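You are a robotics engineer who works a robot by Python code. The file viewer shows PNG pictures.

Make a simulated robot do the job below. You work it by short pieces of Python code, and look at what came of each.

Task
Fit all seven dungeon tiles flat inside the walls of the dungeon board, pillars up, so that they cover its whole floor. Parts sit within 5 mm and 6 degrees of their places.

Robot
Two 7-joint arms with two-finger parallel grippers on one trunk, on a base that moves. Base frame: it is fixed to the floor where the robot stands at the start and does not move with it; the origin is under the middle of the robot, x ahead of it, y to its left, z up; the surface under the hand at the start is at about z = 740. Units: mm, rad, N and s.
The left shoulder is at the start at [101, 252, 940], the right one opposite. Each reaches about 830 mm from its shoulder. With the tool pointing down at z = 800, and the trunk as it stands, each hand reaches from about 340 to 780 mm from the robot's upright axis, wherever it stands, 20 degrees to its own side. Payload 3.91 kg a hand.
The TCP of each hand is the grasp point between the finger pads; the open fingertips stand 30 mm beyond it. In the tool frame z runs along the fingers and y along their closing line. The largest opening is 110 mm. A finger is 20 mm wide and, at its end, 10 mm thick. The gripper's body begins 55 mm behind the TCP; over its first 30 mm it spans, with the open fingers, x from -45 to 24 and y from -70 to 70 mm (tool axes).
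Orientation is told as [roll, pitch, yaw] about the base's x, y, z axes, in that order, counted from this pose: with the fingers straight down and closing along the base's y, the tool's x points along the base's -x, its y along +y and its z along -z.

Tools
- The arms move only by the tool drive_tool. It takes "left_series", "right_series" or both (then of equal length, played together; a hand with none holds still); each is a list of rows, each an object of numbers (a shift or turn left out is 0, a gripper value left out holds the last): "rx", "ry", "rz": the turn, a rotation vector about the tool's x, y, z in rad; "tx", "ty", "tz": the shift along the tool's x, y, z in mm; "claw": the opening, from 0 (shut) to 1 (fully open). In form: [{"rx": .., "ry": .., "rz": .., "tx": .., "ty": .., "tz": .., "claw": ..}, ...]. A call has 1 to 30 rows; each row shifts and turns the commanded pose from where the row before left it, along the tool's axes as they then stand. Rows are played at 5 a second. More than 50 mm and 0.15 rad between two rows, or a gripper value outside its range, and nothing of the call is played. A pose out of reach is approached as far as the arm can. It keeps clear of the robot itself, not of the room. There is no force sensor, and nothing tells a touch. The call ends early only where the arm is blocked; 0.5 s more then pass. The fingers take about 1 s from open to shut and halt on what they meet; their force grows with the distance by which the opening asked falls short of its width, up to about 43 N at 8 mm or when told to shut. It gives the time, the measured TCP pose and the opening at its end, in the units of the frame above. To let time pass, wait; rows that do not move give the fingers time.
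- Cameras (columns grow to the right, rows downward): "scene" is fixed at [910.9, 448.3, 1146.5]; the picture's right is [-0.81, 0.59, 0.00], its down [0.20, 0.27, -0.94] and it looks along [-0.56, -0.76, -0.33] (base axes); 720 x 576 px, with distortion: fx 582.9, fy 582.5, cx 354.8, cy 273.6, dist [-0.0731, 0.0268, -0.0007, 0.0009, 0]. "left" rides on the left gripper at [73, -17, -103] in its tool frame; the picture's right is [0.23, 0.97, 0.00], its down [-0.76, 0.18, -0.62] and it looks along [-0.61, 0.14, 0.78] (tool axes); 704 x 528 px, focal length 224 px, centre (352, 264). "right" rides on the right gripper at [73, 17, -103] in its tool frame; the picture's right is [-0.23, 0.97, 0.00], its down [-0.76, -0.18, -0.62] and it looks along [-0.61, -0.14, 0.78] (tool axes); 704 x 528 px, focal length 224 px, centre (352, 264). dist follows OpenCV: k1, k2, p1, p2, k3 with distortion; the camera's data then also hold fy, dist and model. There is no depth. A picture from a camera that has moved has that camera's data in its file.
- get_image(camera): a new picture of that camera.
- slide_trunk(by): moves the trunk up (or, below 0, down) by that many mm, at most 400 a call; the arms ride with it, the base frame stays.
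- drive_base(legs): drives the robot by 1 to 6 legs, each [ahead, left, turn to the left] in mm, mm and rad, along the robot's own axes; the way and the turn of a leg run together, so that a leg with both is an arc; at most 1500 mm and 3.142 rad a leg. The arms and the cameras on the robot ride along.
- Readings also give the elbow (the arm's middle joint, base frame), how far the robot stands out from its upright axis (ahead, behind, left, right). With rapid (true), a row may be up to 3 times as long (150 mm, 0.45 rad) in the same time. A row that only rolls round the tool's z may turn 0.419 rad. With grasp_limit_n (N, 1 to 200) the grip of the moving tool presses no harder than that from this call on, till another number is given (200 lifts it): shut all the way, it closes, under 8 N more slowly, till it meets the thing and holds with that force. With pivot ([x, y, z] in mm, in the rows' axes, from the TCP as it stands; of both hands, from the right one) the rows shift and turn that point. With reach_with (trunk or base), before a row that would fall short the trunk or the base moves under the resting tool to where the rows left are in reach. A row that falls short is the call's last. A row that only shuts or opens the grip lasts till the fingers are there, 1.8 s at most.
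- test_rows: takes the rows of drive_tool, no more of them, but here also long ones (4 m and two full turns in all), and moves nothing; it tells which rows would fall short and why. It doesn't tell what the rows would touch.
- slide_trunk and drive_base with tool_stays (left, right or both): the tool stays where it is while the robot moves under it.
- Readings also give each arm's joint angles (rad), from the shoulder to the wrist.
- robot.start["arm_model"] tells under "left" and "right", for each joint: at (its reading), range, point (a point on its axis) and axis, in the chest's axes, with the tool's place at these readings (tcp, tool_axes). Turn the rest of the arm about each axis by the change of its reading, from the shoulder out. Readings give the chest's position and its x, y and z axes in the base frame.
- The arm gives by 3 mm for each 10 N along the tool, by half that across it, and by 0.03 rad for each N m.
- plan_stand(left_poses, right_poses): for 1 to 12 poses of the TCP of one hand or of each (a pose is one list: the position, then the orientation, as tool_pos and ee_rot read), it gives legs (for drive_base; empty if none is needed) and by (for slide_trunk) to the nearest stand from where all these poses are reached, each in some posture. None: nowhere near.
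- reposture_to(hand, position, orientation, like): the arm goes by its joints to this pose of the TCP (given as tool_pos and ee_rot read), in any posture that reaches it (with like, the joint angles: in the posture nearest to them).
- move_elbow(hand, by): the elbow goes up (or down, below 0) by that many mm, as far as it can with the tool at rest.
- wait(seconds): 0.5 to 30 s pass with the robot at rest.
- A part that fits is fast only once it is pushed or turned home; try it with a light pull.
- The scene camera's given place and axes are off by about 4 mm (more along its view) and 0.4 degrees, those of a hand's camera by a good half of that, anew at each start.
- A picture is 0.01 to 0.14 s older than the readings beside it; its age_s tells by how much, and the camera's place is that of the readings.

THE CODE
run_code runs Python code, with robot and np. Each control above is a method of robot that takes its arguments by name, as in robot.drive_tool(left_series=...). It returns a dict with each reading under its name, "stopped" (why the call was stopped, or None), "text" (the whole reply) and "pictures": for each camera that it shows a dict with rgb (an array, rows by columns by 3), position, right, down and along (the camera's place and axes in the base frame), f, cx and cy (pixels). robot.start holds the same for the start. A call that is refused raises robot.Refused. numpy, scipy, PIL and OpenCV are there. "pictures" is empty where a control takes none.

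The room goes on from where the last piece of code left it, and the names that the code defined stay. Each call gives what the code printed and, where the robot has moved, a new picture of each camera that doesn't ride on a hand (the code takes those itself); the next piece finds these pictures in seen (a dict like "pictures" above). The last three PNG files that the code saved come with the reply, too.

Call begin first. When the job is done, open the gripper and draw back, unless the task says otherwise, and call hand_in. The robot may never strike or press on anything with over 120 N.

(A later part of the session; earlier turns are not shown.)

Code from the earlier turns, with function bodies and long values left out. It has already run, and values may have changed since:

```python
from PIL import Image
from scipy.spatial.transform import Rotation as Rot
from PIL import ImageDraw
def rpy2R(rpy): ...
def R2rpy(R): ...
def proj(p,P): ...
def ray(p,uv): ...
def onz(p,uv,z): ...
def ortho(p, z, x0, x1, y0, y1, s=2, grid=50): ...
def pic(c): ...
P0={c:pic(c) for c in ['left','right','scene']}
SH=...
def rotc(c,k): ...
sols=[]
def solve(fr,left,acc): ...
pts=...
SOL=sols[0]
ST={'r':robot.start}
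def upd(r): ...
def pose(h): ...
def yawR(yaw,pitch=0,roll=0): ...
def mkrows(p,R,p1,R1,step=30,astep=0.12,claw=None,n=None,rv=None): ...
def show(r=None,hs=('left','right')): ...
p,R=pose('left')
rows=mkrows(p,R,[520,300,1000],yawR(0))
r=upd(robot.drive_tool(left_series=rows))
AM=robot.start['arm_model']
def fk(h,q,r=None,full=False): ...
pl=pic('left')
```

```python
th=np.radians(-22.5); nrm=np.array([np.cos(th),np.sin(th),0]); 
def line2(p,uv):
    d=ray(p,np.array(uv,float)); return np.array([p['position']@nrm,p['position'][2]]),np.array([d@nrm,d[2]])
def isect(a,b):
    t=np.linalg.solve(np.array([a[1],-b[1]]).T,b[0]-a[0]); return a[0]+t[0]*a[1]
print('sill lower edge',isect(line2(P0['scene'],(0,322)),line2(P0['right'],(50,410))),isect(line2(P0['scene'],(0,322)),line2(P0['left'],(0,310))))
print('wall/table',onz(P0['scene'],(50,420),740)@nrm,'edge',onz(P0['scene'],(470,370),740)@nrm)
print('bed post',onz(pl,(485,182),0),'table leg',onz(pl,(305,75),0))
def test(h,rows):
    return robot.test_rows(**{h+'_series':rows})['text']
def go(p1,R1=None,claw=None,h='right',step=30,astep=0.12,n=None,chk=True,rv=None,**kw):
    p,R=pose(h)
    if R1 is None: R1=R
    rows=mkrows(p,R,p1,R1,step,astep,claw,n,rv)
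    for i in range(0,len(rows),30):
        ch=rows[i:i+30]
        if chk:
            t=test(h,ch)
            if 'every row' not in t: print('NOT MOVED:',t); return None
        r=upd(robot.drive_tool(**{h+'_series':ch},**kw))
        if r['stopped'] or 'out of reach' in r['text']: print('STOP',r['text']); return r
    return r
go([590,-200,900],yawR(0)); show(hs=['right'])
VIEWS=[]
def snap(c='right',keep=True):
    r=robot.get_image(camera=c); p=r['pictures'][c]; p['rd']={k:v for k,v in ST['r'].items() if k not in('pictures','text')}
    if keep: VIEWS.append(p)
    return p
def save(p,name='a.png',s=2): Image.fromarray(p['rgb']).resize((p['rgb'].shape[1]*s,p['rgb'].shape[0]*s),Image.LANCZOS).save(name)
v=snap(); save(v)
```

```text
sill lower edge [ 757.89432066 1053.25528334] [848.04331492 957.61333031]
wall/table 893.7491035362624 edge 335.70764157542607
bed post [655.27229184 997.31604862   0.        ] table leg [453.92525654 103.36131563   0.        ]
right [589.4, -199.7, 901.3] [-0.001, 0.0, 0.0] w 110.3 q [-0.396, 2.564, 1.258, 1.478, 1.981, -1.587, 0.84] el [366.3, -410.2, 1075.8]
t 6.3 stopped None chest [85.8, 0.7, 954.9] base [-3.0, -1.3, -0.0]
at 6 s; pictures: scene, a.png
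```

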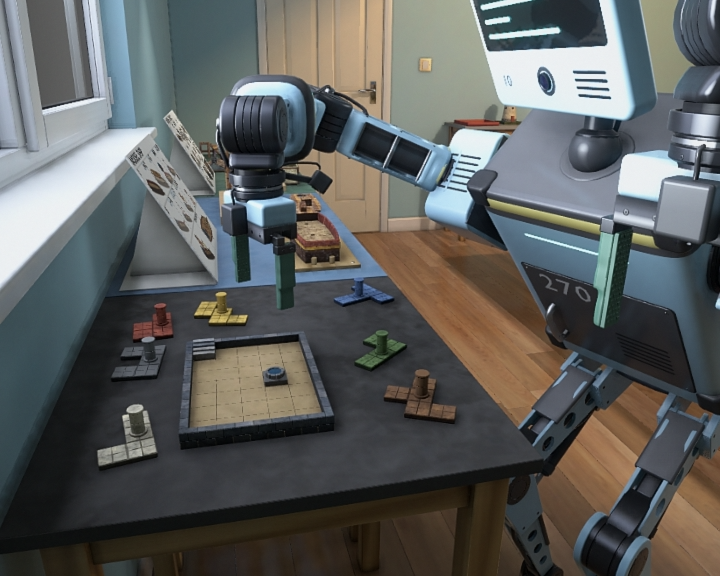

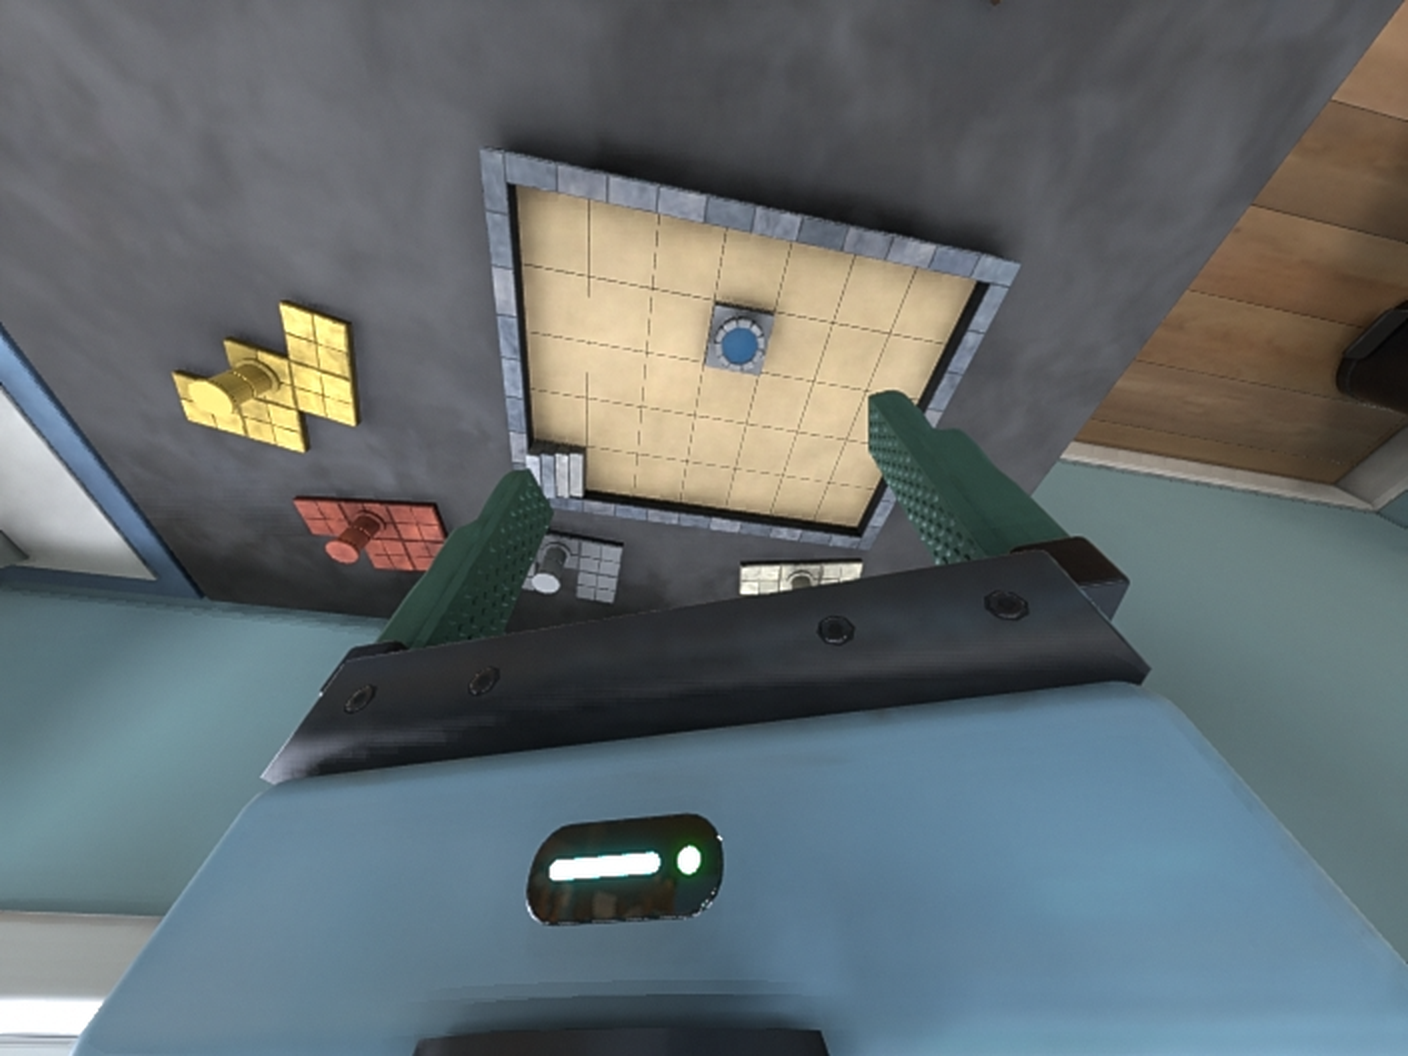

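```python
from scipy.optimize import least_squares
def ik(h,P,R,q0,r=None,w=0.0):
    rg=np.array(AM[h]['range'])
    q=np.clip(np.array(q0,float),rg[:,0]+.01,rg[:,1]-.01)
    for it in range(60):
        p,Rr,pts,axs=fk(h,q,r,True)
        e=np.r_[(P-p)/300,Rot.from_matrix(R@Rr.T).as_rotvec()]
        J=np.array([np.r_[np.cross(a,p-x)/300,a] for x,a in zip(pts,axs)]).T
        Ji=J.T@np.linalg.inv(J@J.T+1e-3*np.eye(6))
        lo=q-rg[:,0]; hi=rg[:,1]-q
        g=np.exp(-lo/0.2)-np.exp(-hi/0.2)
        dq=Ji@e+(np.eye(7)-np.linalg.pinv(J)@J)@g*(0.3 if it<50 else 0)
        dq*=min(1,0.3/max(1e-9,np.abs(dq).max()))
        q=np.clip(q+dq,rg[:,0],rg[:,1])
    p,Rr=fk(h,q,r)
    return q,np.linalg.norm(P-p)+300*np.linalg.norm(Rot.from_matrix(R@Rr.T).as_rotvec()),np.minimum(q-rg[:,0],rg[:,1]-q)
def stand(dx,dy,dth):
    r=dict(ST['r']); Rz=Rot.from_euler('z',dth).as_matrix()
    r['chest position']=Rz@np.array(r['chest position'])+[dx,dy,0]
    r['chest axes']=(Rz@np.array(r['chest axes']).T).T
    return r
U=np.array([-0.39,-0.92]);V=np.array([0.92,-0.39]);O=np.array([595,-58.])
allp={n:pts[n] for n in SH}
for n,(o,k) in SOL.items(): allp['to_'+n]=tuple(O+U*32*(o[0]+.5)+V*32*(o[1]+.5))
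q0=ST['r']['right_joint angles']
for b in [(0,0,0),(75,75,0),(90,110,0),(60,60,0.25),(75,150,0)]:
    r=stand(*b); out=[]
    for n,(x,y) in allp.items():
        q,e,m=ik('right',np.array([x,y,800.]),yawR(0),q0,r)
        out.append(f"{n}:{e:.0f}/{m[:6].min():.2f}(j{m[:6].argmin()+1})")
    print(b,' '.join(out))
```

```text
(0, 0, 0) white:393/0.00(j2) grey:67/0.00(j2) red:0/0.20(j2) yellow:0/0.51(j2) green:0/0.17(j2) brown:137/0.00(j2) blue:30/0.00(j4) to_red:110/0.00(j2) to_grey:259/0.00(j2) to_green:90/0.00(j2) to_blue:59/0.00(j2) to_yellow:0/0.09(j2) to_brown:0/0.09(j2) to_white:0/0.25(j2)
(75, 75, 0) white:125/0.00(j2) grey:0/0.26(j2) red:0/0.46(j2) yellow:0/0.43(j6) green:16/0.00(j4) brown:0/0.03(j2) blue:36/0.00(j4) to_red:0/0.14(j2) to_grey:10/0.00(j2) to_green:0/0.18(j2) to_blue:0/0.23(j2) to_yellow:0/0.37(j2) to_brown:0/0.37(j2) to_white:0/0.51(j4)
(90, 110, 0) white:44/0.00(j2) grey:0/0.32(j2) red:0/0.51(j2) yellow:0/0.37(j6) green:47/0.00(j4) brown:0/0.11(j4) blue:0/0.01(j4) to_red:0/0.24(j2) to_grey:0/0.09(j2) to_green:0/0.28(j2) to_blue:0/0.32(j2) to_yellow:0/0.47(j2) to_brown:0/0.46(j2) to_white:0/0.49(j4)
(60, 60, 0.25) white:0/0.23(j2) grey:0/0.52(j6) red:0/0.36(j6) yellow:0/0.23(j6) green:104/0.00(j4) brown:0/0.05(j4) blue:46/0.00(j4) to_red:0/0.44(j4) to_grey:0/0.33(j2) to_green:0/0.51(j2) to_blue:0/0.57(j6) to_yellow:0/0.41(j4) to_brown:0/0.47(j6) to_white:0/0.31(j6)
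(75, 150, 0) white:50/0.00(j2) grey:0/0.29(j2) red:0/0.43(j2) yellow:0/0.41(j6) green:2/0.00(j4) brown:0/0.12(j4) blue:0/0.16(j4) to_red:0/0.30(j2) to_grey:0/0.13(j2) to_green:0/0.32(j2) to_blue:0/0.34(j2) to_yellow:0/0.51(j2) to_brown:0/0.47(j2) to_white:0/0.52(j6)
at 6 s; pictures: none, as the robot has not moved
```

```python
CH={0:dict(ST['r'])}
go([560,-280,920],yawR(0))
r=upd(robot.slide_trunk(by=100)); show(); print(r['chest axes'], r['stands out']); CH[100]=dict(r)
```

```text
left [518.2, 299.6, 1099.4] [0.0, -0.001, -0.001] w 110.2 q [2.613, 0.815, -1.477, 1.513, -1.26, 2.005, -2.361] el [302.6, 474.2, 1152.7]
right [560.7, -280.3, 1019.1] [0.001, 0.0, 0.001] w 110.3 q [-0.206, 2.494, 0.867, 1.504, 2.178, -1.47, 0.604] el [291.9, -433.7, 1225.0]
t 9.1 stopped None chest [64.5, -0.9, 1049.8] base [-2.9, -1.3, -0.0]
[[0.833, 0.0, -0.5533], [0.0, 1.0, 0.0], [0.5533, 0.0, 0.833]] [612.0, 315.0, 544.0, 516.0]
at 9 s; pictures: scene
```

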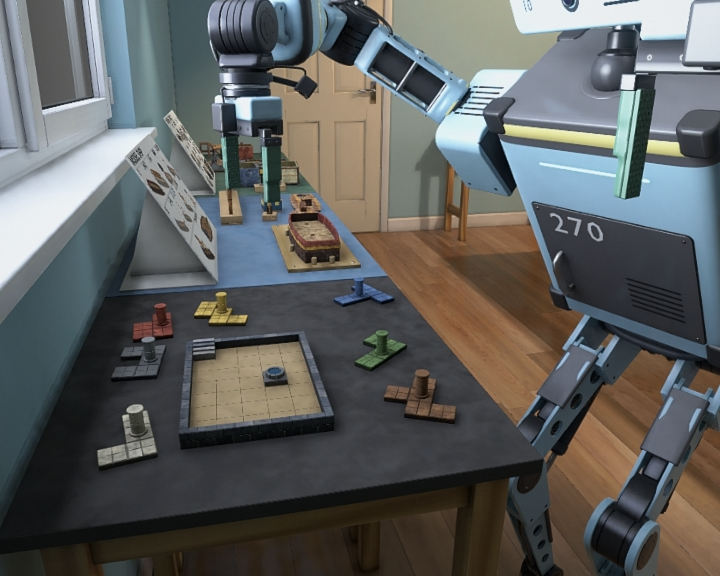

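```python
import time
def stand2(dx,dy,dth,tz):
    r=dict(CH[0]); a=tz/100
    c=np.array(CH[0]['chest position'])*(1-a)+np.array(CH[100]['chest position'])*a
    pit=np.arcsin(.6273)*(1-a)+np.arcsin(.5533)*a
    C=Rot.from_euler('y',pit).as_matrix(); Rz=Rot.from_euler('z',dth).as_matrix()
    r['chest position']=Rz@c+[dx,dy,0]; r['chest axes']=(Rz@C).T
    return r
qB=np.array([2.4,0.6,1.2,1.5,1.2,1.5,0.5])
qA=np.array(ST['r']['right_joint angles'])
for qs in (qB,qB*[1,1,-1,1,-1,1,1],qB*[1,1,1,1,-1,-1,1],qB*[1,1,-1,1,1,-1,1]):
    q,e,m=ik('right',np.array([620,-200,800.]),yawR(0),qs,stand2(100,0,0,100)); print(np.round(q,2),round(e),np.round(fk('right',q,stand2(100,0,0,100),True)[2][3]))
```

```text
[ 1.27 -0.4   0.37  1.83  2.25  2.01  2.55] 202 [ 399. -133.  816.]
[ 2.12  0.73 -1.66  1.8  -1.63  1.46 -2.07] 0 [ 448. -454. 1025.]
[ 1.27 -0.4   0.37  1.83 -0.89 -2.01 -0.58] 200 [ 399. -133.  816.]
[ 2.12  0.73 -1.67  1.8   1.51 -1.46  1.07] 0 [ 448. -454. 1026.]
at 9 s; pictures: none, as the robot has not moved
```

```python
qB=np.array([2.12,0.73,-1.66,1.8,1.51,-1.46,1.07])
t0=time.time()
for b in [(0,0,0,0),(75,0,0,0),(75,40,0,0),(100,0,0,100),(100,50,0,100),(120,60,0,100),(110,80,-0.1,100),(100,50,0,50)]:
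    r=stand2(*b); out=[]
    for n,(x,y) in allp.items():
        q,e,m=ik('right',np.array([x,y,800.]),yawR(0),qB,r)
        out.append(f"{n}:{e:.0f}/{m[:6].min():.2f}(j{m[:6].argmin()+1})")
    print(b,' '.join(out))
print(time.time()-t0)
```

```text
(0, 0, 0, 0) white:44/0.00(j4) grey:0/0.41(j6) red:0/0.40(j6) yellow:0/0.36(j6) green:0/0.28(j4) brown:0/0.49(j6) blue:31/0.00(j4) to_red:0/0.47(j6) to_grey:0/0.43(j6) to_green:0/0.45(j6) to_blue:0/0.45(j6) to_yellow:0/0.44(j6) to_brown:0/0.43(j6) to_white:0/0.42(j6)
(75, 0, 0, 0) white:0/0.43(j6) grey:0/0.42(j6) red:0/0.37(j6) yellow:0/0.32(j6) green:0/0.03(j4) brown:0/0.36(j4) blue:158/0.00(j4) to_red:0/0.47(j6) to_grey:0/0.46(j6) to_green:0/0.45(j6) to_blue:0/0.44(j6) to_yellow:0/0.43(j6) to_brown:0/0.42(j6) to_white:0/0.40(j6)
(75, 40, 0, 0) white:0/0.43(j6) grey:0/0.41(j6) red:0/0.37(j6) yellow:0/0.31(j6) green:5/0.00(j4) brown:0/0.27(j4) blue:98/0.00(j4) to_red:0/0.46(j6) to_grey:0/0.46(j6) to_green:0/0.44(j6) to_blue:0/0.43(j6) to_yellow:0/0.41(j6) to_brown:0/0.41(j6) to_white:0/0.38(j6)
(100, 0, 0, 100) white:0/0.56(j6) grey:0/0.57(j6) red:0/0.56(j6) yellow:0/0.56(j6) green:0/0.02(j4) brown:0/0.35(j4) blue:189/0.00(j4) to_red:0/0.60(j6) to_grey:0/0.59(j6) to_green:0/0.59(j6) to_blue:0/0.58(j6) to_yellow:0/0.55(j4) to_brown:0/0.58(j6) to_white:0/0.45(j4)
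(100, 50, 0, 100) white:0/0.56(j6) grey:0/0.57(j6) red:0/0.56(j6) yellow:0/0.56(j6) green:18/0.00(j4) brown:0/0.24(j4) blue:99/0.00(j4) to_red:0/0.59(j6) to_grey:0/0.58(j6) to_green:0/0.58(j6) to_blue:0/0.58(j6) to_yellow:0/0.55(j4) to_brown:0/0.57(j6) to_white:0/0.47(j4)
(120, 60, 0, 100) white:0/0.57(j6) grey:0/0.57(j6) red:0/0.56(j6) yellow:0/0.57(j6) green:64/0.00(j4) brown:0/0.16(j4) blue:107/0.00(j4) to_red:0/0.53(j4) to_grey:0/0.59(j6) to_green:0/0.58(j6) to_blue:0/0.58(j6) to_yellow:0/0.47(j4) to_brown:0/0.56(j6) to_white:0/0.40(j4)
(110, 80, -0.1, 100) white:0/0.55(j6) grey:0/0.57(j6) red:0/0.56(j6) yellow:0/0.56(j6) green:0/0.01(j4) brown:0/0.25(j4) blue:34/0.00(j4) to_red:0/0.59(j6) to_grey:0/0.58(j6) to_green:0/0.59(j6) to_blue:0/0.58(j6) to_yellow:0/0.58(j6) to_brown:0/0.57(j6) to_white:0/0.55(j4)
(100, 50, 0, 50) white:0/0.50(j6) grey:0/0.49(j6) red:0/0.46(j6) yellow:0/0.43(j6) green:50/0.00(j4) brown:0/0.20(j4) blue:119/0.00(j4) to_red:0/0.53(j6) to_grey:0/0.52(j6) to_green:0/0.51(j6) to_blue:0/0.51(j6) to_yellow:0/0.49(j6) to_brown:0/0.48(j6) to_white:0/0.42(j4)
6.151571273803711
at 9 s; pictures: none, as the robot has not moved
```

```python
for z in (50,80,120): print(z,onz(P0['left'],(455,22),z),onz(P0['left'],(430,14),z))
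for b in [(0,0,0,100),(60,80,0,100),(70,90,0,100),(60,90,0,50),(75,100,0,100)]:
    r=stand2(*b); out=[]
    for n,(x,y) in allp.items():
        q,e,m=ik('right',np.array([x,y,800.]),yawR(0),qB,r)
        out.append(f"{n}:{e:.0f}/{m[:6].min():.2f}(j{m[:6].argmin()+1})")
    print(b,' '.join(out))
```

```text
50 [112.05536816 246.91376299  50.        ] [114.36154385 155.38677269  50.        ]
80 [118.6303269  238.70493265  80.        ] [120.8744975  149.63878633  80.        ]
120 [127.39693854 227.75982553 120.        ] [129.5584357  141.97480451 120.        ]
(0, 0, 0, 100) white:65/0.00(j4) grey:0/0.37(j4) red:0/0.55(j6) yellow:0/0.56(j6) green:0/0.35(j4) brown:0/0.60(j6) blue:0/0.00(j4) to_red:0/0.59(j6) to_grey:0/0.48(j2) to_green:0/0.57(j6) to_blue:0/0.57(j6) to_yellow:0/0.58(j6) to_brown:0/0.57(j6) to_white:0/0.58(j6)
(60, 80, 0, 100) white:0/0.40(j4) grey:0/0.56(j6) red:0/0.56(j6) yellow:0/0.56(j6) green:0/0.09(j4) brown:0/0.32(j4) blue:0/0.02(j4) to_red:0/0.59(j6) to_grey:0/0.58(j6) to_green:0/0.58(j6) to_blue:0/0.58(j6) to_yellow:0/0.57(j6) to_brown:0/0.57(j6) to_white:0/0.56(j6)
(70, 90, 0, 100) white:0/0.54(j6) grey:0/0.56(j6) red:0/0.56(j6) yellow:0/0.56(j6) green:0/0.06(j4) brown:0/0.27(j4) blue:0/0.02(j4) to_red:0/0.58(j6) to_grey:0/0.58(j6) to_green:0/0.58(j6) to_blue:0/0.58(j6) to_yellow:0/0.57(j6) to_brown:0/0.57(j6) to_white:0/0.56(j6)
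(60, 90, 0, 50) white:0/0.47(j6) grey:0/0.48(j6) red:0/0.47(j6) yellow:0/0.44(j6) green:0/0.04(j4) brown:0/0.26(j4) blue:0/0.01(j4) to_red:0/0.52(j6) to_grey:0/0.52(j6) to_green:0/0.51(j6) to_blue:0/0.50(j6) to_yellow:0/0.49(j6) to_brown:0/0.48(j6) to_white:0/0.46(j6)
(75, 100, 0, 100) white:0/0.54(j6) grey:0/0.56(j6) red:0/0.56(j6) yellow:0/0.56(j6) green:0/0.04(j4) brown:0/0.24(j4) blue:0/0.04(j4) to_red:0/0.58(j6) to_grey:0/0.58(j6) to_green:0/0.58(j6) to_blue:0/0.57(j6) to_yellow:0/0.57(j6) to_brown:0/0.57(j6) to_white:0/0.56(j6)
at 9 s; pictures: none, as the robot has not moved
```

```python
go([480,-380,1040],yawR(0))
r=upd(robot.drive_base(legs=[[60,115,0]])); show(); print(r['stands out'])
P_=np.array([540,-265,1040.])
q,e,m=ik('right',P_,yawR(0),qB); print(np.round(q,2),e,fk('right',q,None,True)[2][3])
q2,e,m=ik('right',P_,yawR(0),[2.12,0.73,-1.66,1.8,-1.63,1.46,-2.07]); print(np.round(q2,2),e)
```

```text
left [579.2, 414.0, 1100.1] [0.0, -0.002, -0.002] w 110.2 q [2.613, 0.815, -1.477, 1.511, -1.26, 2.005, -2.361] el [362.1, 588.9, 1150.8]
right [538.0, -266.0, 1039.3] [0.001, -0.001, 0.0] w 110.3 q [0.012, 2.143, 0.817, 1.74, 2.063, -1.634, 0.56] el [266.1, -405.1, 1193.9]
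t 12.4 stopped None chest [123.0, 114.3, 1050.3] base [59.6, 114.4, -0.002]
[571.0, 316.0, 543.0, 599.0]
[ 2.68  1.1  -1.68  1.73  1.87 -1.89  0.66] 1.0265389566031678e-14 [ 294.76231697 -420.59598074 1125.68330327]
[ 2.68  1.1  -1.67  1.73 -1.27  1.89 -2.48] 2.736578516188181e-13
at 12 s; pictures: scene
```

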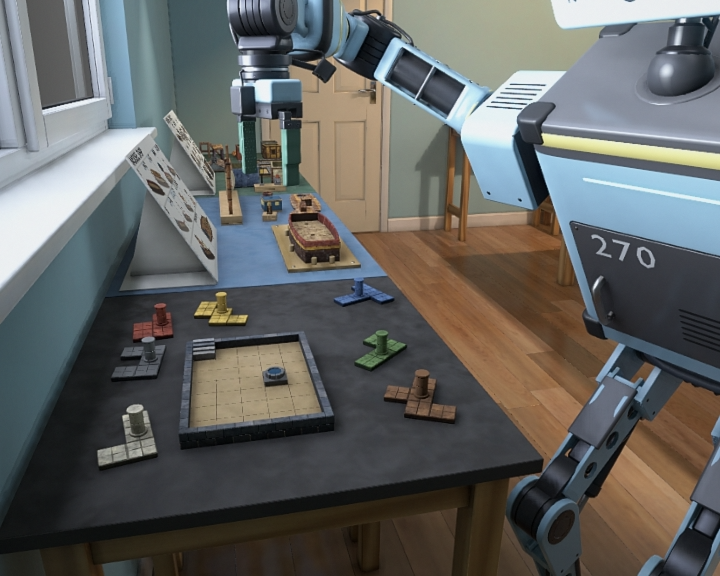

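```python
P_=np.array([520,-280,1000.])
q,e,m=ik('right',P_,yawR(0),qB); print(np.round(q,2),e)
try:
    r=upd(robot.reposture_to(hand='right',position=list(P_),orientation=[0,0,0],like=[float(x) for x in q])); print(r['text'])
except robot.Refused as ex: print('refused',ex)
```

```text
[ 2.59  1.21 -1.64  1.85  1.82 -1.85  0.67] 3.1183048058833434e-13
t: 18.5
left_tool_pos: [580.2, 415.9, 1101.6]
left_ee_rot: [0.0, -0.002, -0.002]
left_width: 110.2
left_joint angles: [2.609, 0.817, -1.48, 1.515, -1.26, 2.0, -2.361]
left_elbow: [364.9, 589.3, 1150.8]
right_tool_pos: [521.1, -280.3, 1000.4]
right_ee_rot: [-0.002, 0.002, -0.003]
right_width: 110.3
right_joint angles: [2.48, 1.213, -1.513, 1.854, 1.791, -1.885, 0.679]
right_elbow: [277.1, -438.3, 1090.7]
trunk travel left (down, up): [-301.0, 214.0]
robot x, y, heading: [59.8, 114.8, -0.002]
stands out: [572.0, 315.0, 544.0, 621.0]
chest position: [124.3, 115.6, 1052.6]
chest axes: [[0.8343, -0.0008, -0.5513], [0.0009, 1.0, 0.0], [0.5513, -0.0005, 0.8343]]
at 18 s; pictures: scene
```

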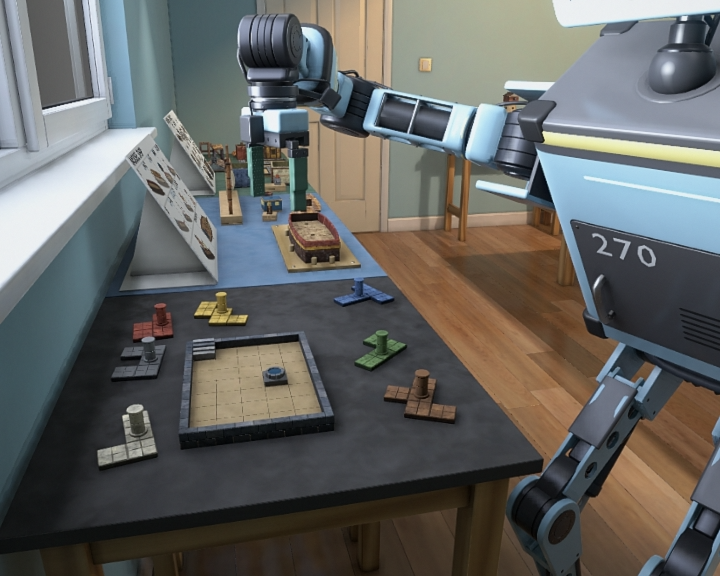

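```python
D=np.radians
def look(x,y,z,yaw,pitch=0,keep=True):
    r=go([x,y,z],yawR(D(yaw),D(pitch)))
    if r is None: return None
    v=snap(keep=keep); print(len(VIEWS)-1,r['right_tool_pos'],r['right_ee_rot'],r['right_joint angles'],r['right_elbow'])
    return v
v=look(630,-195,860,-23); save(v,'a.png')
v=look(620,-160,860,55); save(v,'b.png')
look(620,-200,860,-23)
v=look(615,-230,860,-105); save(v,'c.png')
```

```text
1 [630.4, -194.1, 861.1] [-0.002, 0.001, -0.402] [2.255, 0.864, -1.682, 1.58, 1.634, -1.536, 1.112] [379.6, -373.5, 1059.3]
2 [619.4, -159.1, 859.7] [-0.002, -0.004, 0.966] [2.26, 0.834, -1.663, 1.656, 1.634, -1.543, -0.15] [386.4, -362.6, 1055.1]
3 [620.6, -200.9, 858.6] [0.0, -0.002, -0.403] [2.251, 0.908, -1.662, 1.634, 1.623, -1.55, 1.124] [369.6, -380.5, 1054.7]
4 [613.2, -230.5, 860.1] [-0.005, -0.003, -1.833] [2.265, 0.967, -1.682, 1.63, 1.63, -1.546, 2.492] [351.8, -392.6, 1055.5]
at 29 s; pictures: scene, a.png, b.png, c.png
```

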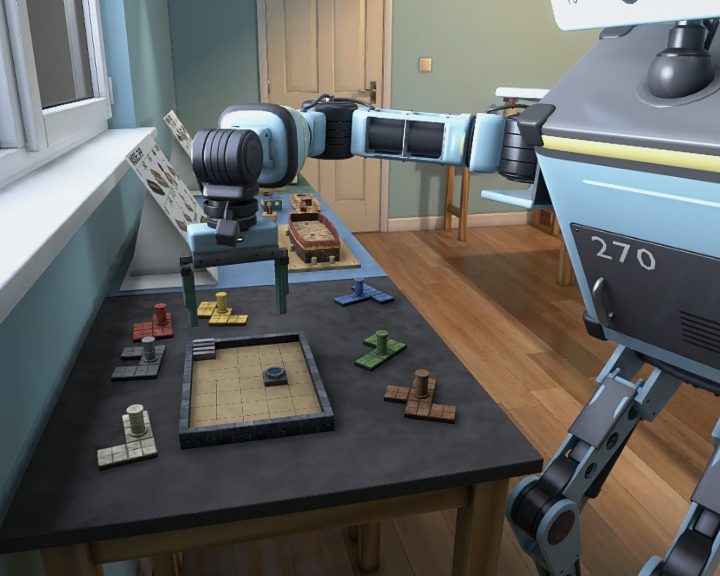

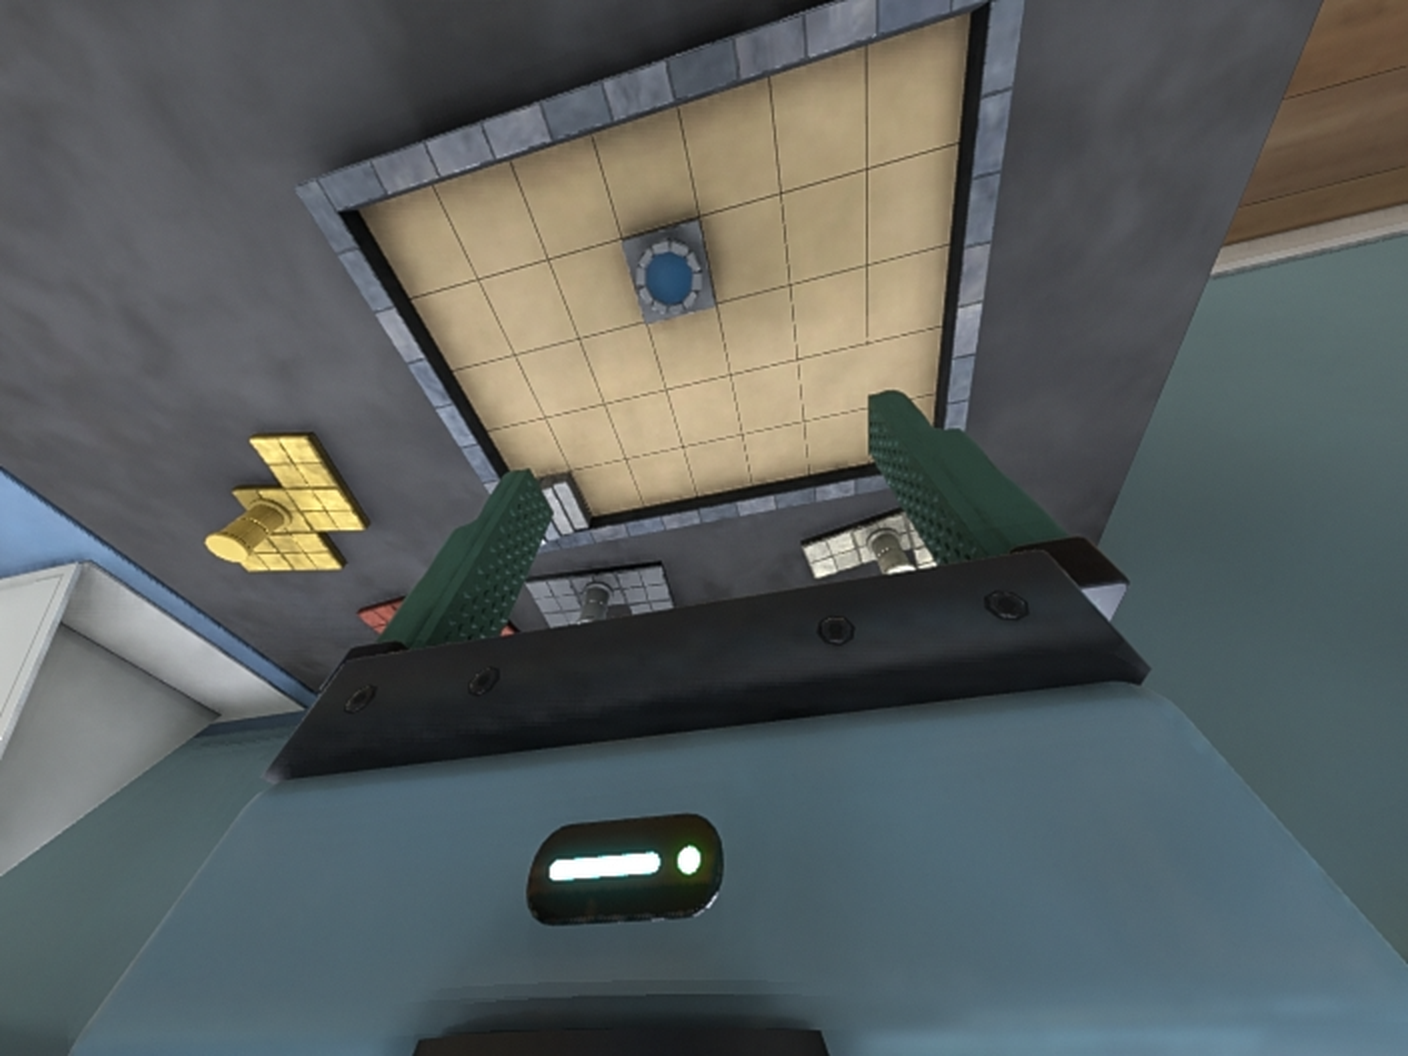

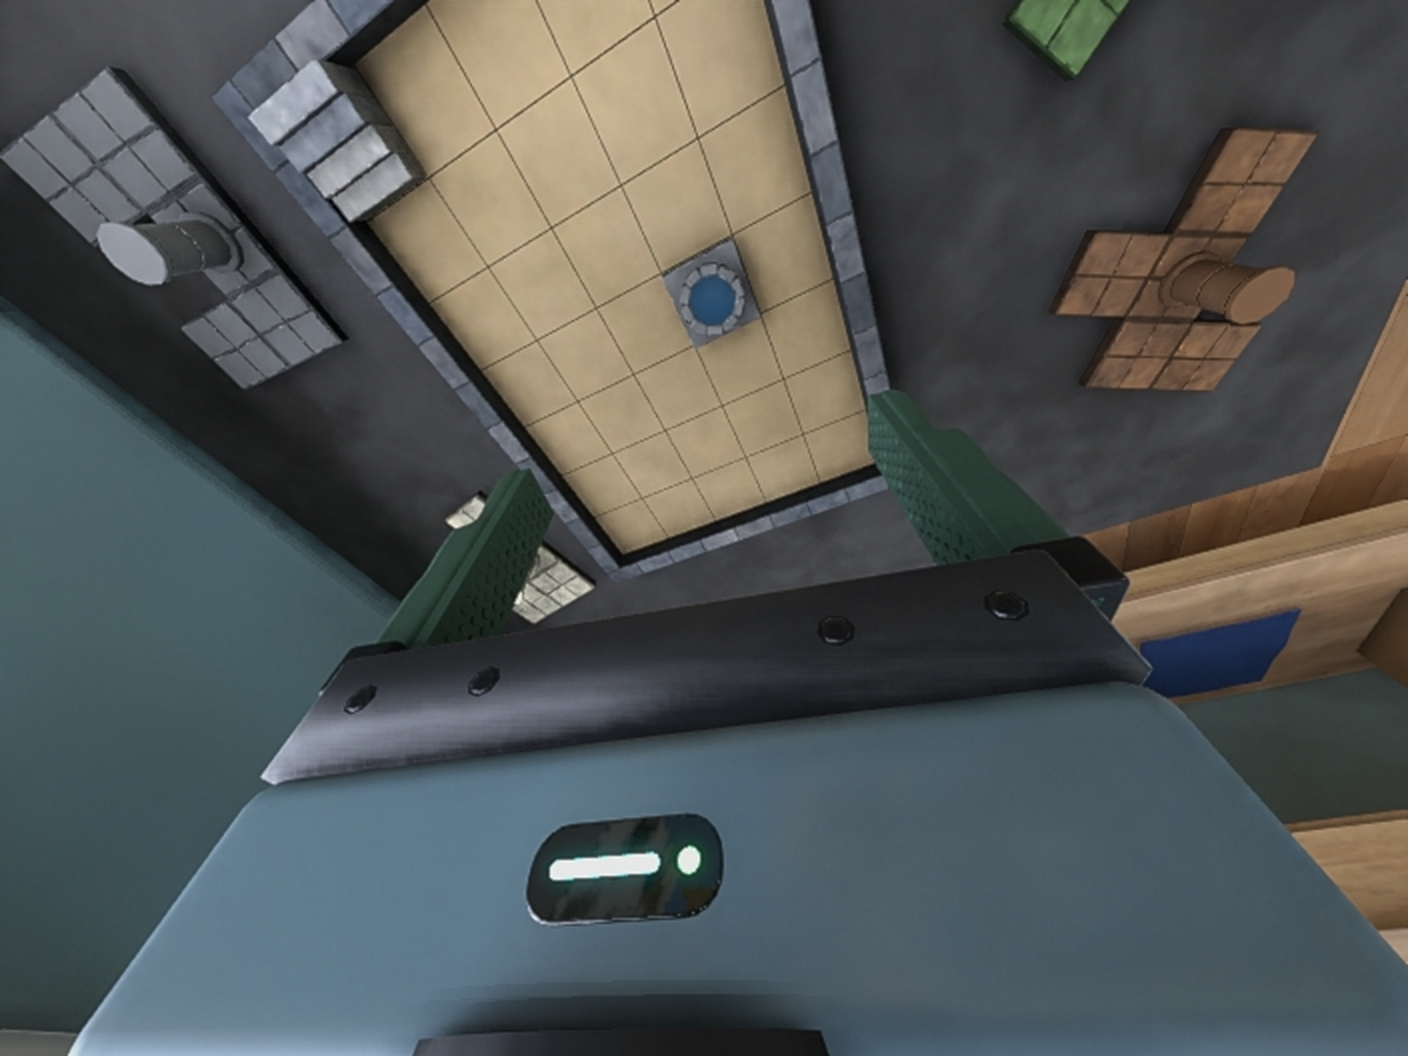

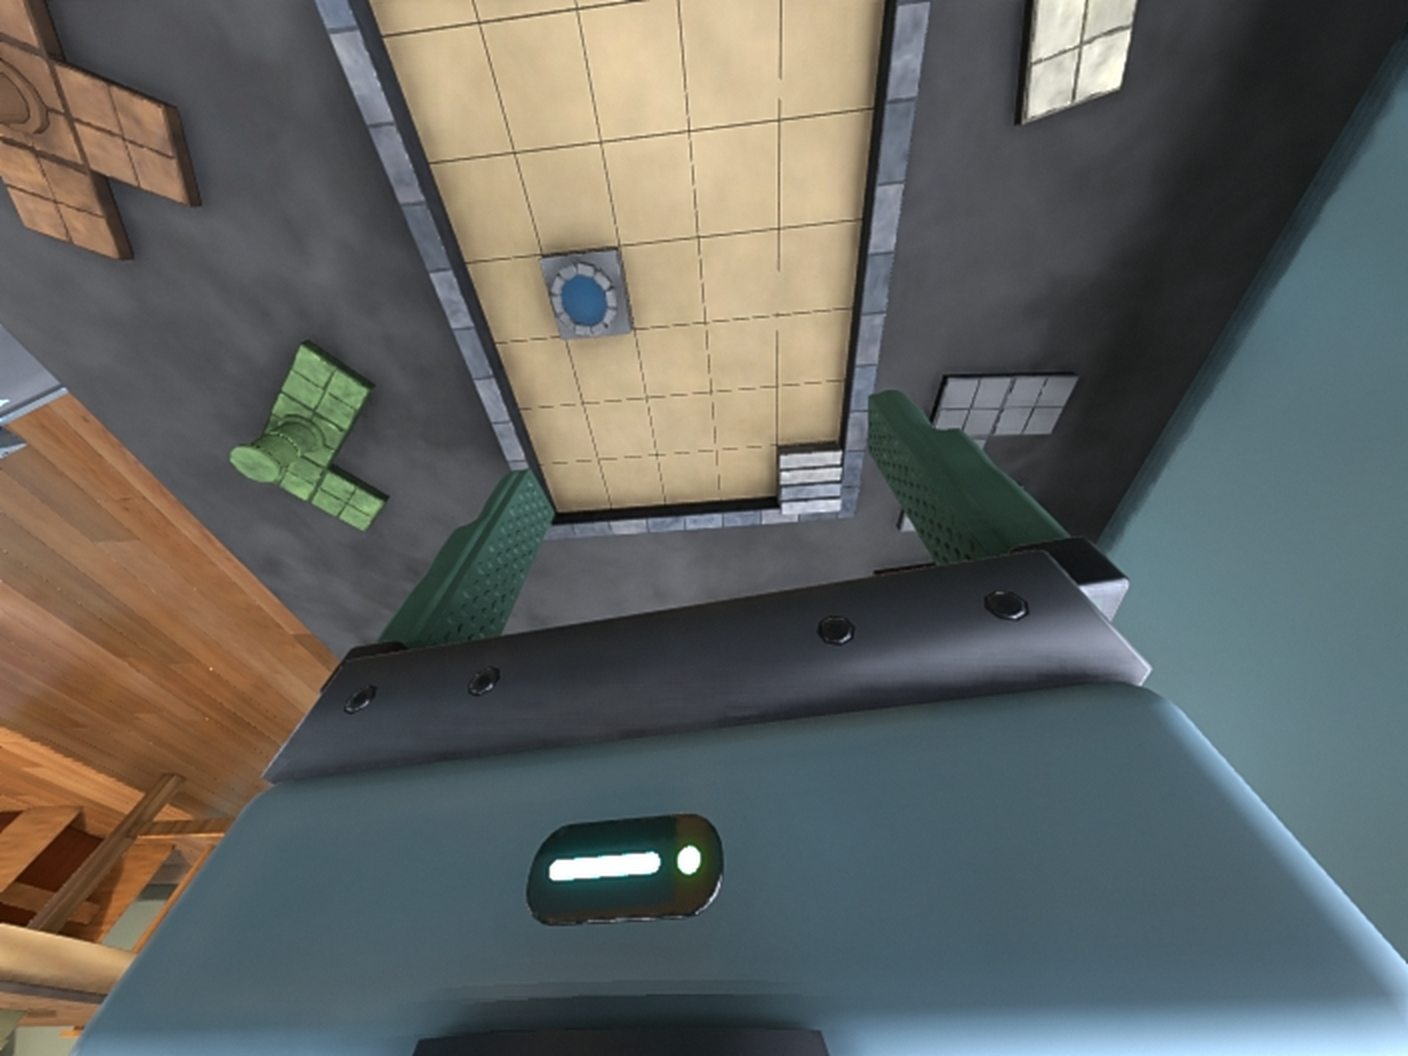

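```python
look(625,-200,900,-23,25)
look(640,-200,825,-23,0)
look(610,-190,870,20,15)
v=look(600,-140,900,100,0)
v=look(620,-230,985,60,0); save(v,'a.png')
v=look(660,-300,930,-23,0); save(v,'b.png')
v=look(600,-260,985,-90,0); save(v,'c.png')
for v in VIEWS:
    p=np.array(v['rd']['right_tool_pos']);R=rpy2R(v['rd']['right_ee_rot'])
    print(np.round(R.T@(v['position']-p),2),np.round(R.T@v['along'],4),np.round(R.T@v['right'],4))
```

```text
5 [625.7, -198.6, 900.1] [0.003, 0.439, -0.402] [2.224, 0.726, -1.569, 1.169, 1.941, -1.908, 0.915] [408.1, -338.1, 1053.6]
6 [640.3, -201.5, 825.3] [-0.002, -0.003, -0.399] [2.162, 0.857, -1.639, 1.536, 1.571, -1.506, 1.077] [380.4, -367.4, 1035.6]
7 [610.6, -188.6, 869.4] [0.003, 0.261, 0.348] [2.272, 0.768, -1.656, 1.466, 1.74, -1.812, 0.358] [402.1, -347.0, 1052.0]
8 [599.6, -141.7, 900.9] [-0.002, 0.001, 1.745] [2.279, 0.833, -1.531, 1.733, 1.663, -1.679, -0.836] [386.0, -360.8, 1055.1]
9 [618.9, -229.4, 984.6] [0.003, 0.001, 1.044] [2.41, 0.904, -1.508, 1.513, 1.716, -1.836, -0.41] [365.0, -378.3, 1090.0]
10 [661.4, -299.1, 931.3] [-0.003, 0.002, -0.397] [2.274, 0.904, -1.531, 1.265, 1.602, -1.724, 0.763] [365.5, -380.1, 1073.6]
11 [599.7, -261.2, 983.3] [0.008, 0.0, -1.577] [2.361, 1.009, -1.487, 1.59, 1.688, -1.824, 2.175] [338.7, -402.7, 1092.1]
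[  72.4    16.7  -102.62] [-0.6069 -0.1422  0.7819] [-2.280e-01  9.736e-01  1.000e-04]
[  73.16   18.28 -102.66] [-0.6066 -0.1431  0.782 ] [-2.296e-01  9.732e-01  2.000e-04]
[  72.97   17.15 -102.33] [-0.6062 -0.1415  0.7825] [-2.270e-01  9.739e-01  3.000e-04]
[  74.84   16.16 -103.55] [-0.6065 -0.1421  0.7823] [-0.2257  0.9742  0.0019]
[  73.02   18.11 -104.41] [-0.6058 -0.1414  0.7829] [-0.2297  0.9732 -0.002 ]
[  73.8    17.52 -102.06] [-0.6091 -0.1405  0.7806] [-0.2261  0.9741 -0.001 ]
[  75.22   17.54 -103.56] [-0.6072 -0.1401  0.7822] [-2.255e-01  9.742e-01 -5.000e-04]
[  75.02   15.53 -103.5 ] [-0.6058 -0.1435  0.7826] [-0.2283  0.9735  0.0019]
[  73.1    17.72 -102.66] [-0.6077 -0.1412  0.7816] [-0.2278  0.9738 -0.0012]
[  73.48   17.67 -103.67] [-0.607  -0.1424  0.7819] [-2.290e-01  9.735e-01 -5.000e-04]
[  72.99   15.8  -101.6 ] [-0.607  -0.141   0.7822] [-0.2279  0.9736 -0.0014]
[  73.59   15.67 -103.58] [-0.6076 -0.1408  0.7817] [-2.256e-01  9.742e-01  1.000e-04]
at 45 s; pictures: scene, a.png, b.png, c.png
```

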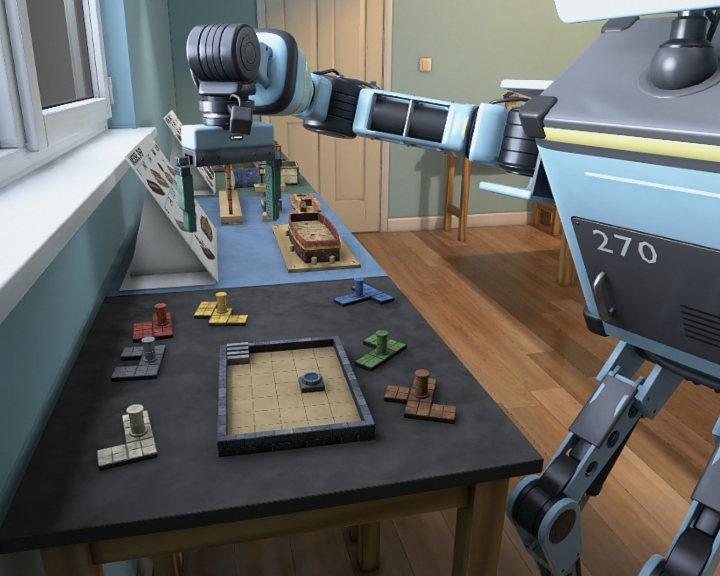

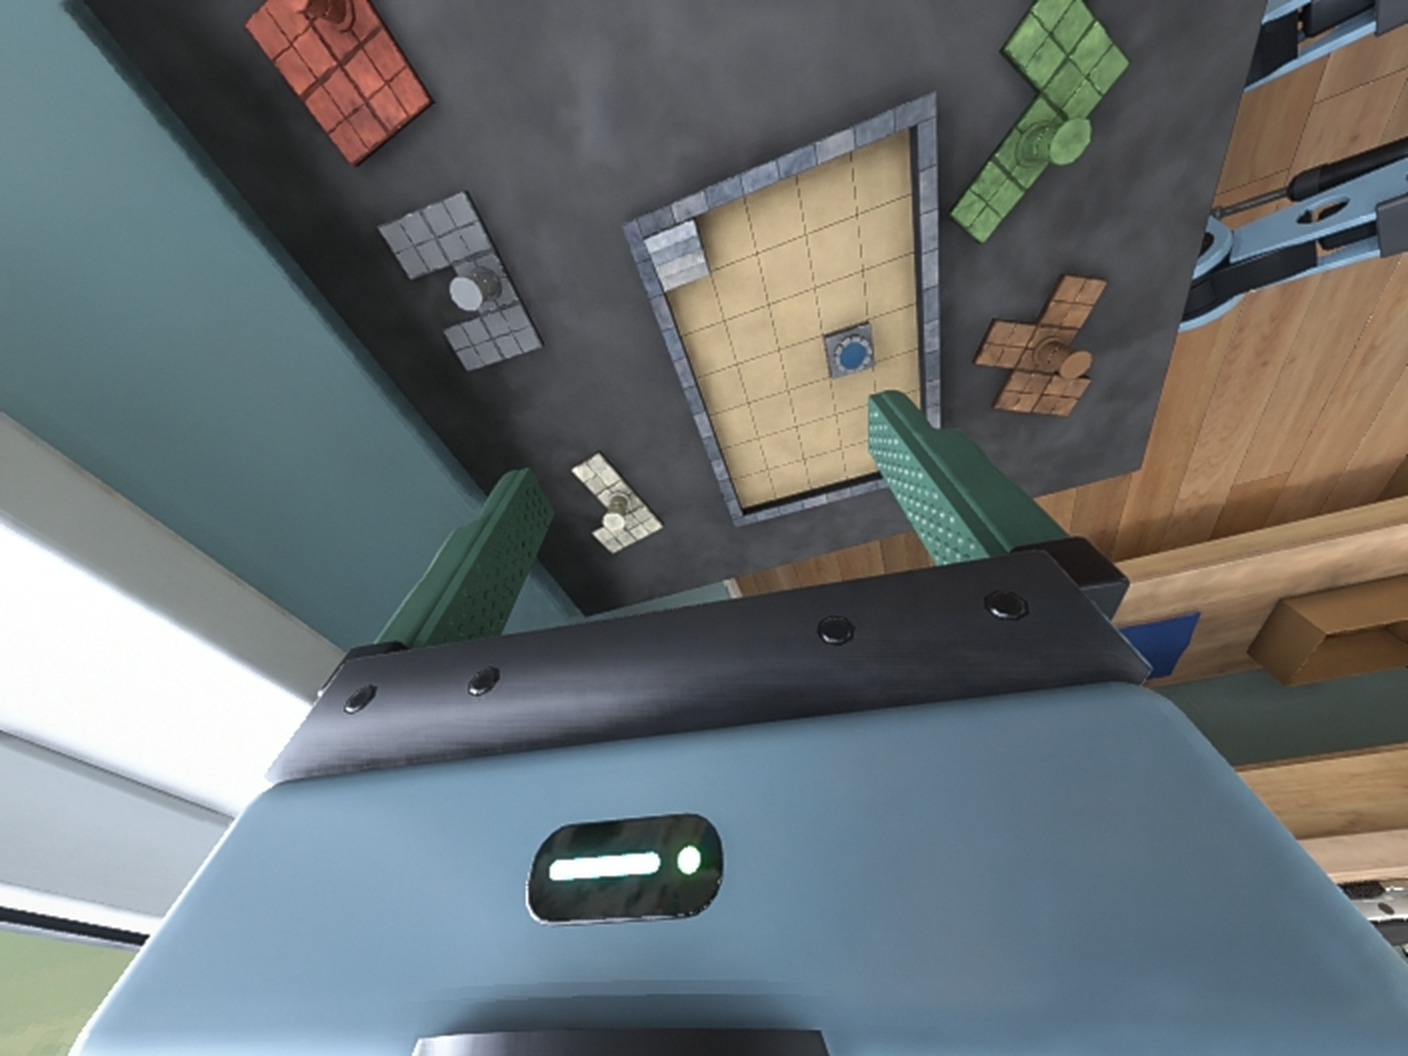

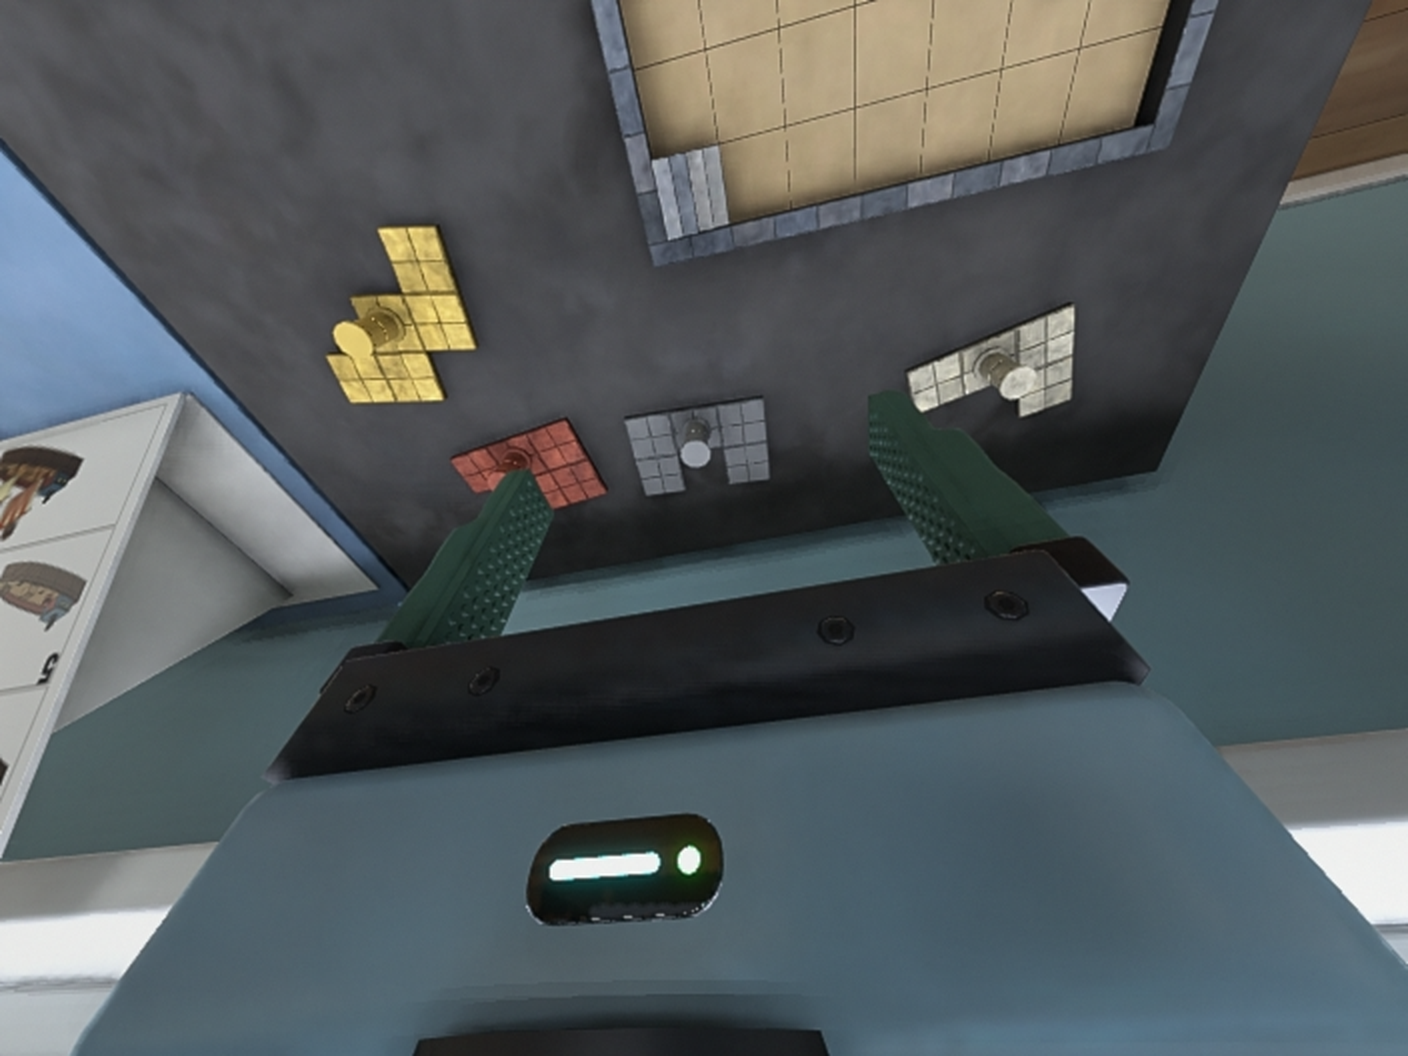

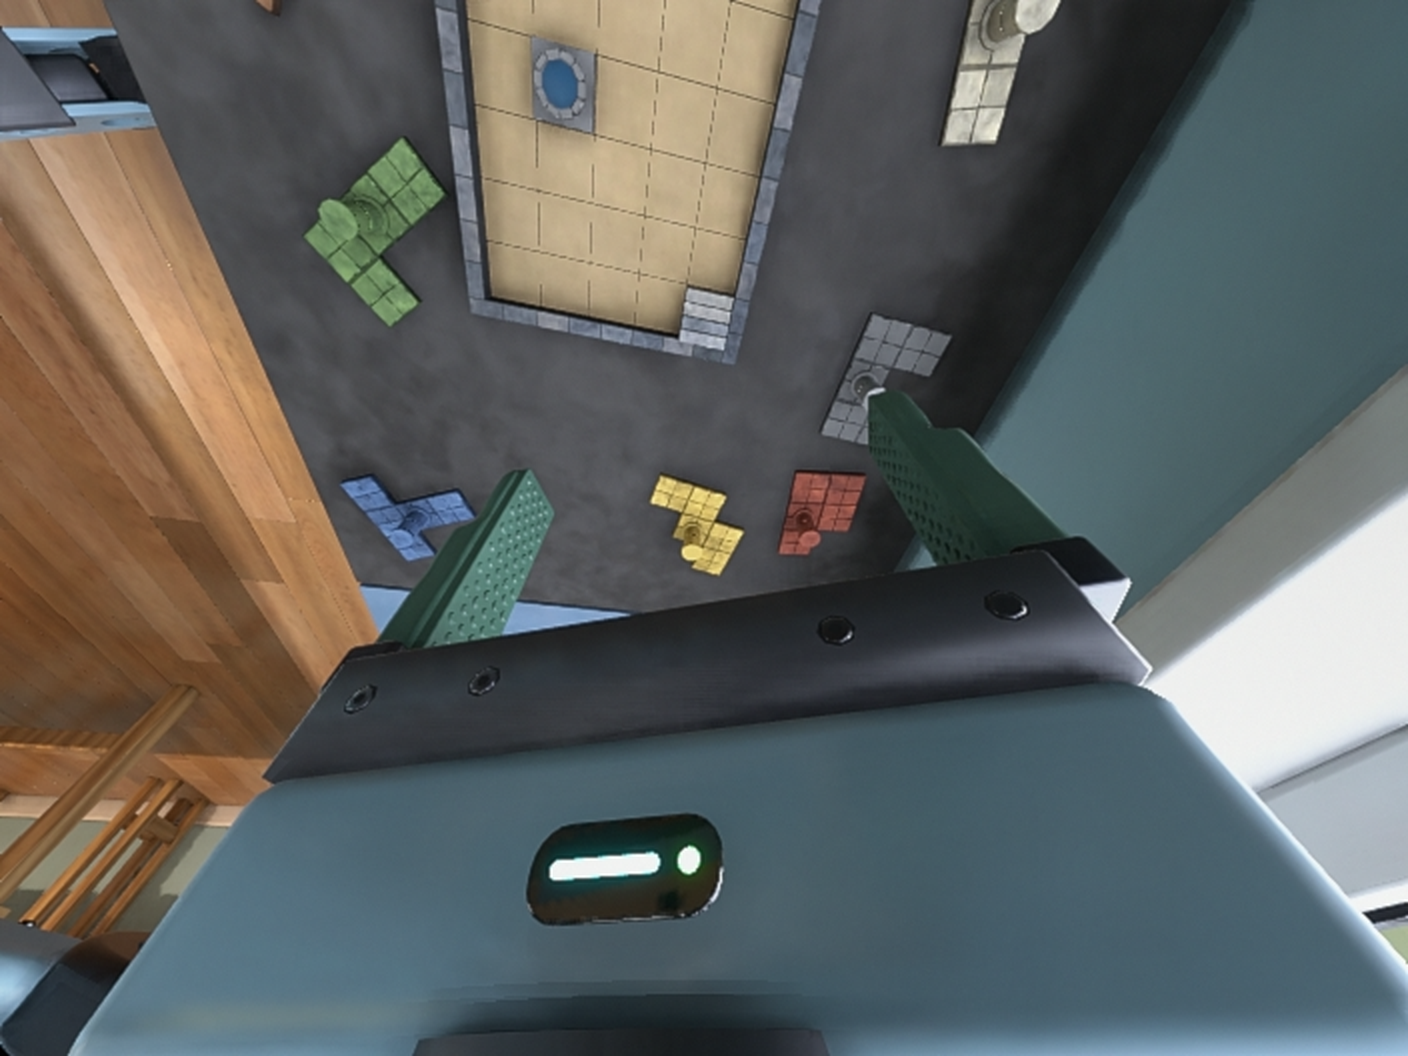

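```python
ims=[ortho(v,745,400,800,-400,0,s=1,grid=50) for v in VIEWS]
W=Image.new('RGB',(1600,1200))
for i,im in enumerate(ims):
    ImageDraw.Draw(im).text((20,380),f"{i} t={VIEWS[i]['rd']['t']} z={VIEWS[i]['rd']['right_tool_pos'][2]}",fill=(255,255,255))
    W.paste(im,((i%4)*400,(i//4)*400))
W.save('a.png')
ortho(seen['scene'],746,200,950,-600,250,s=1.5).save('b.png')
```

```text
at 45 s; pictures: a.png, b.png
```

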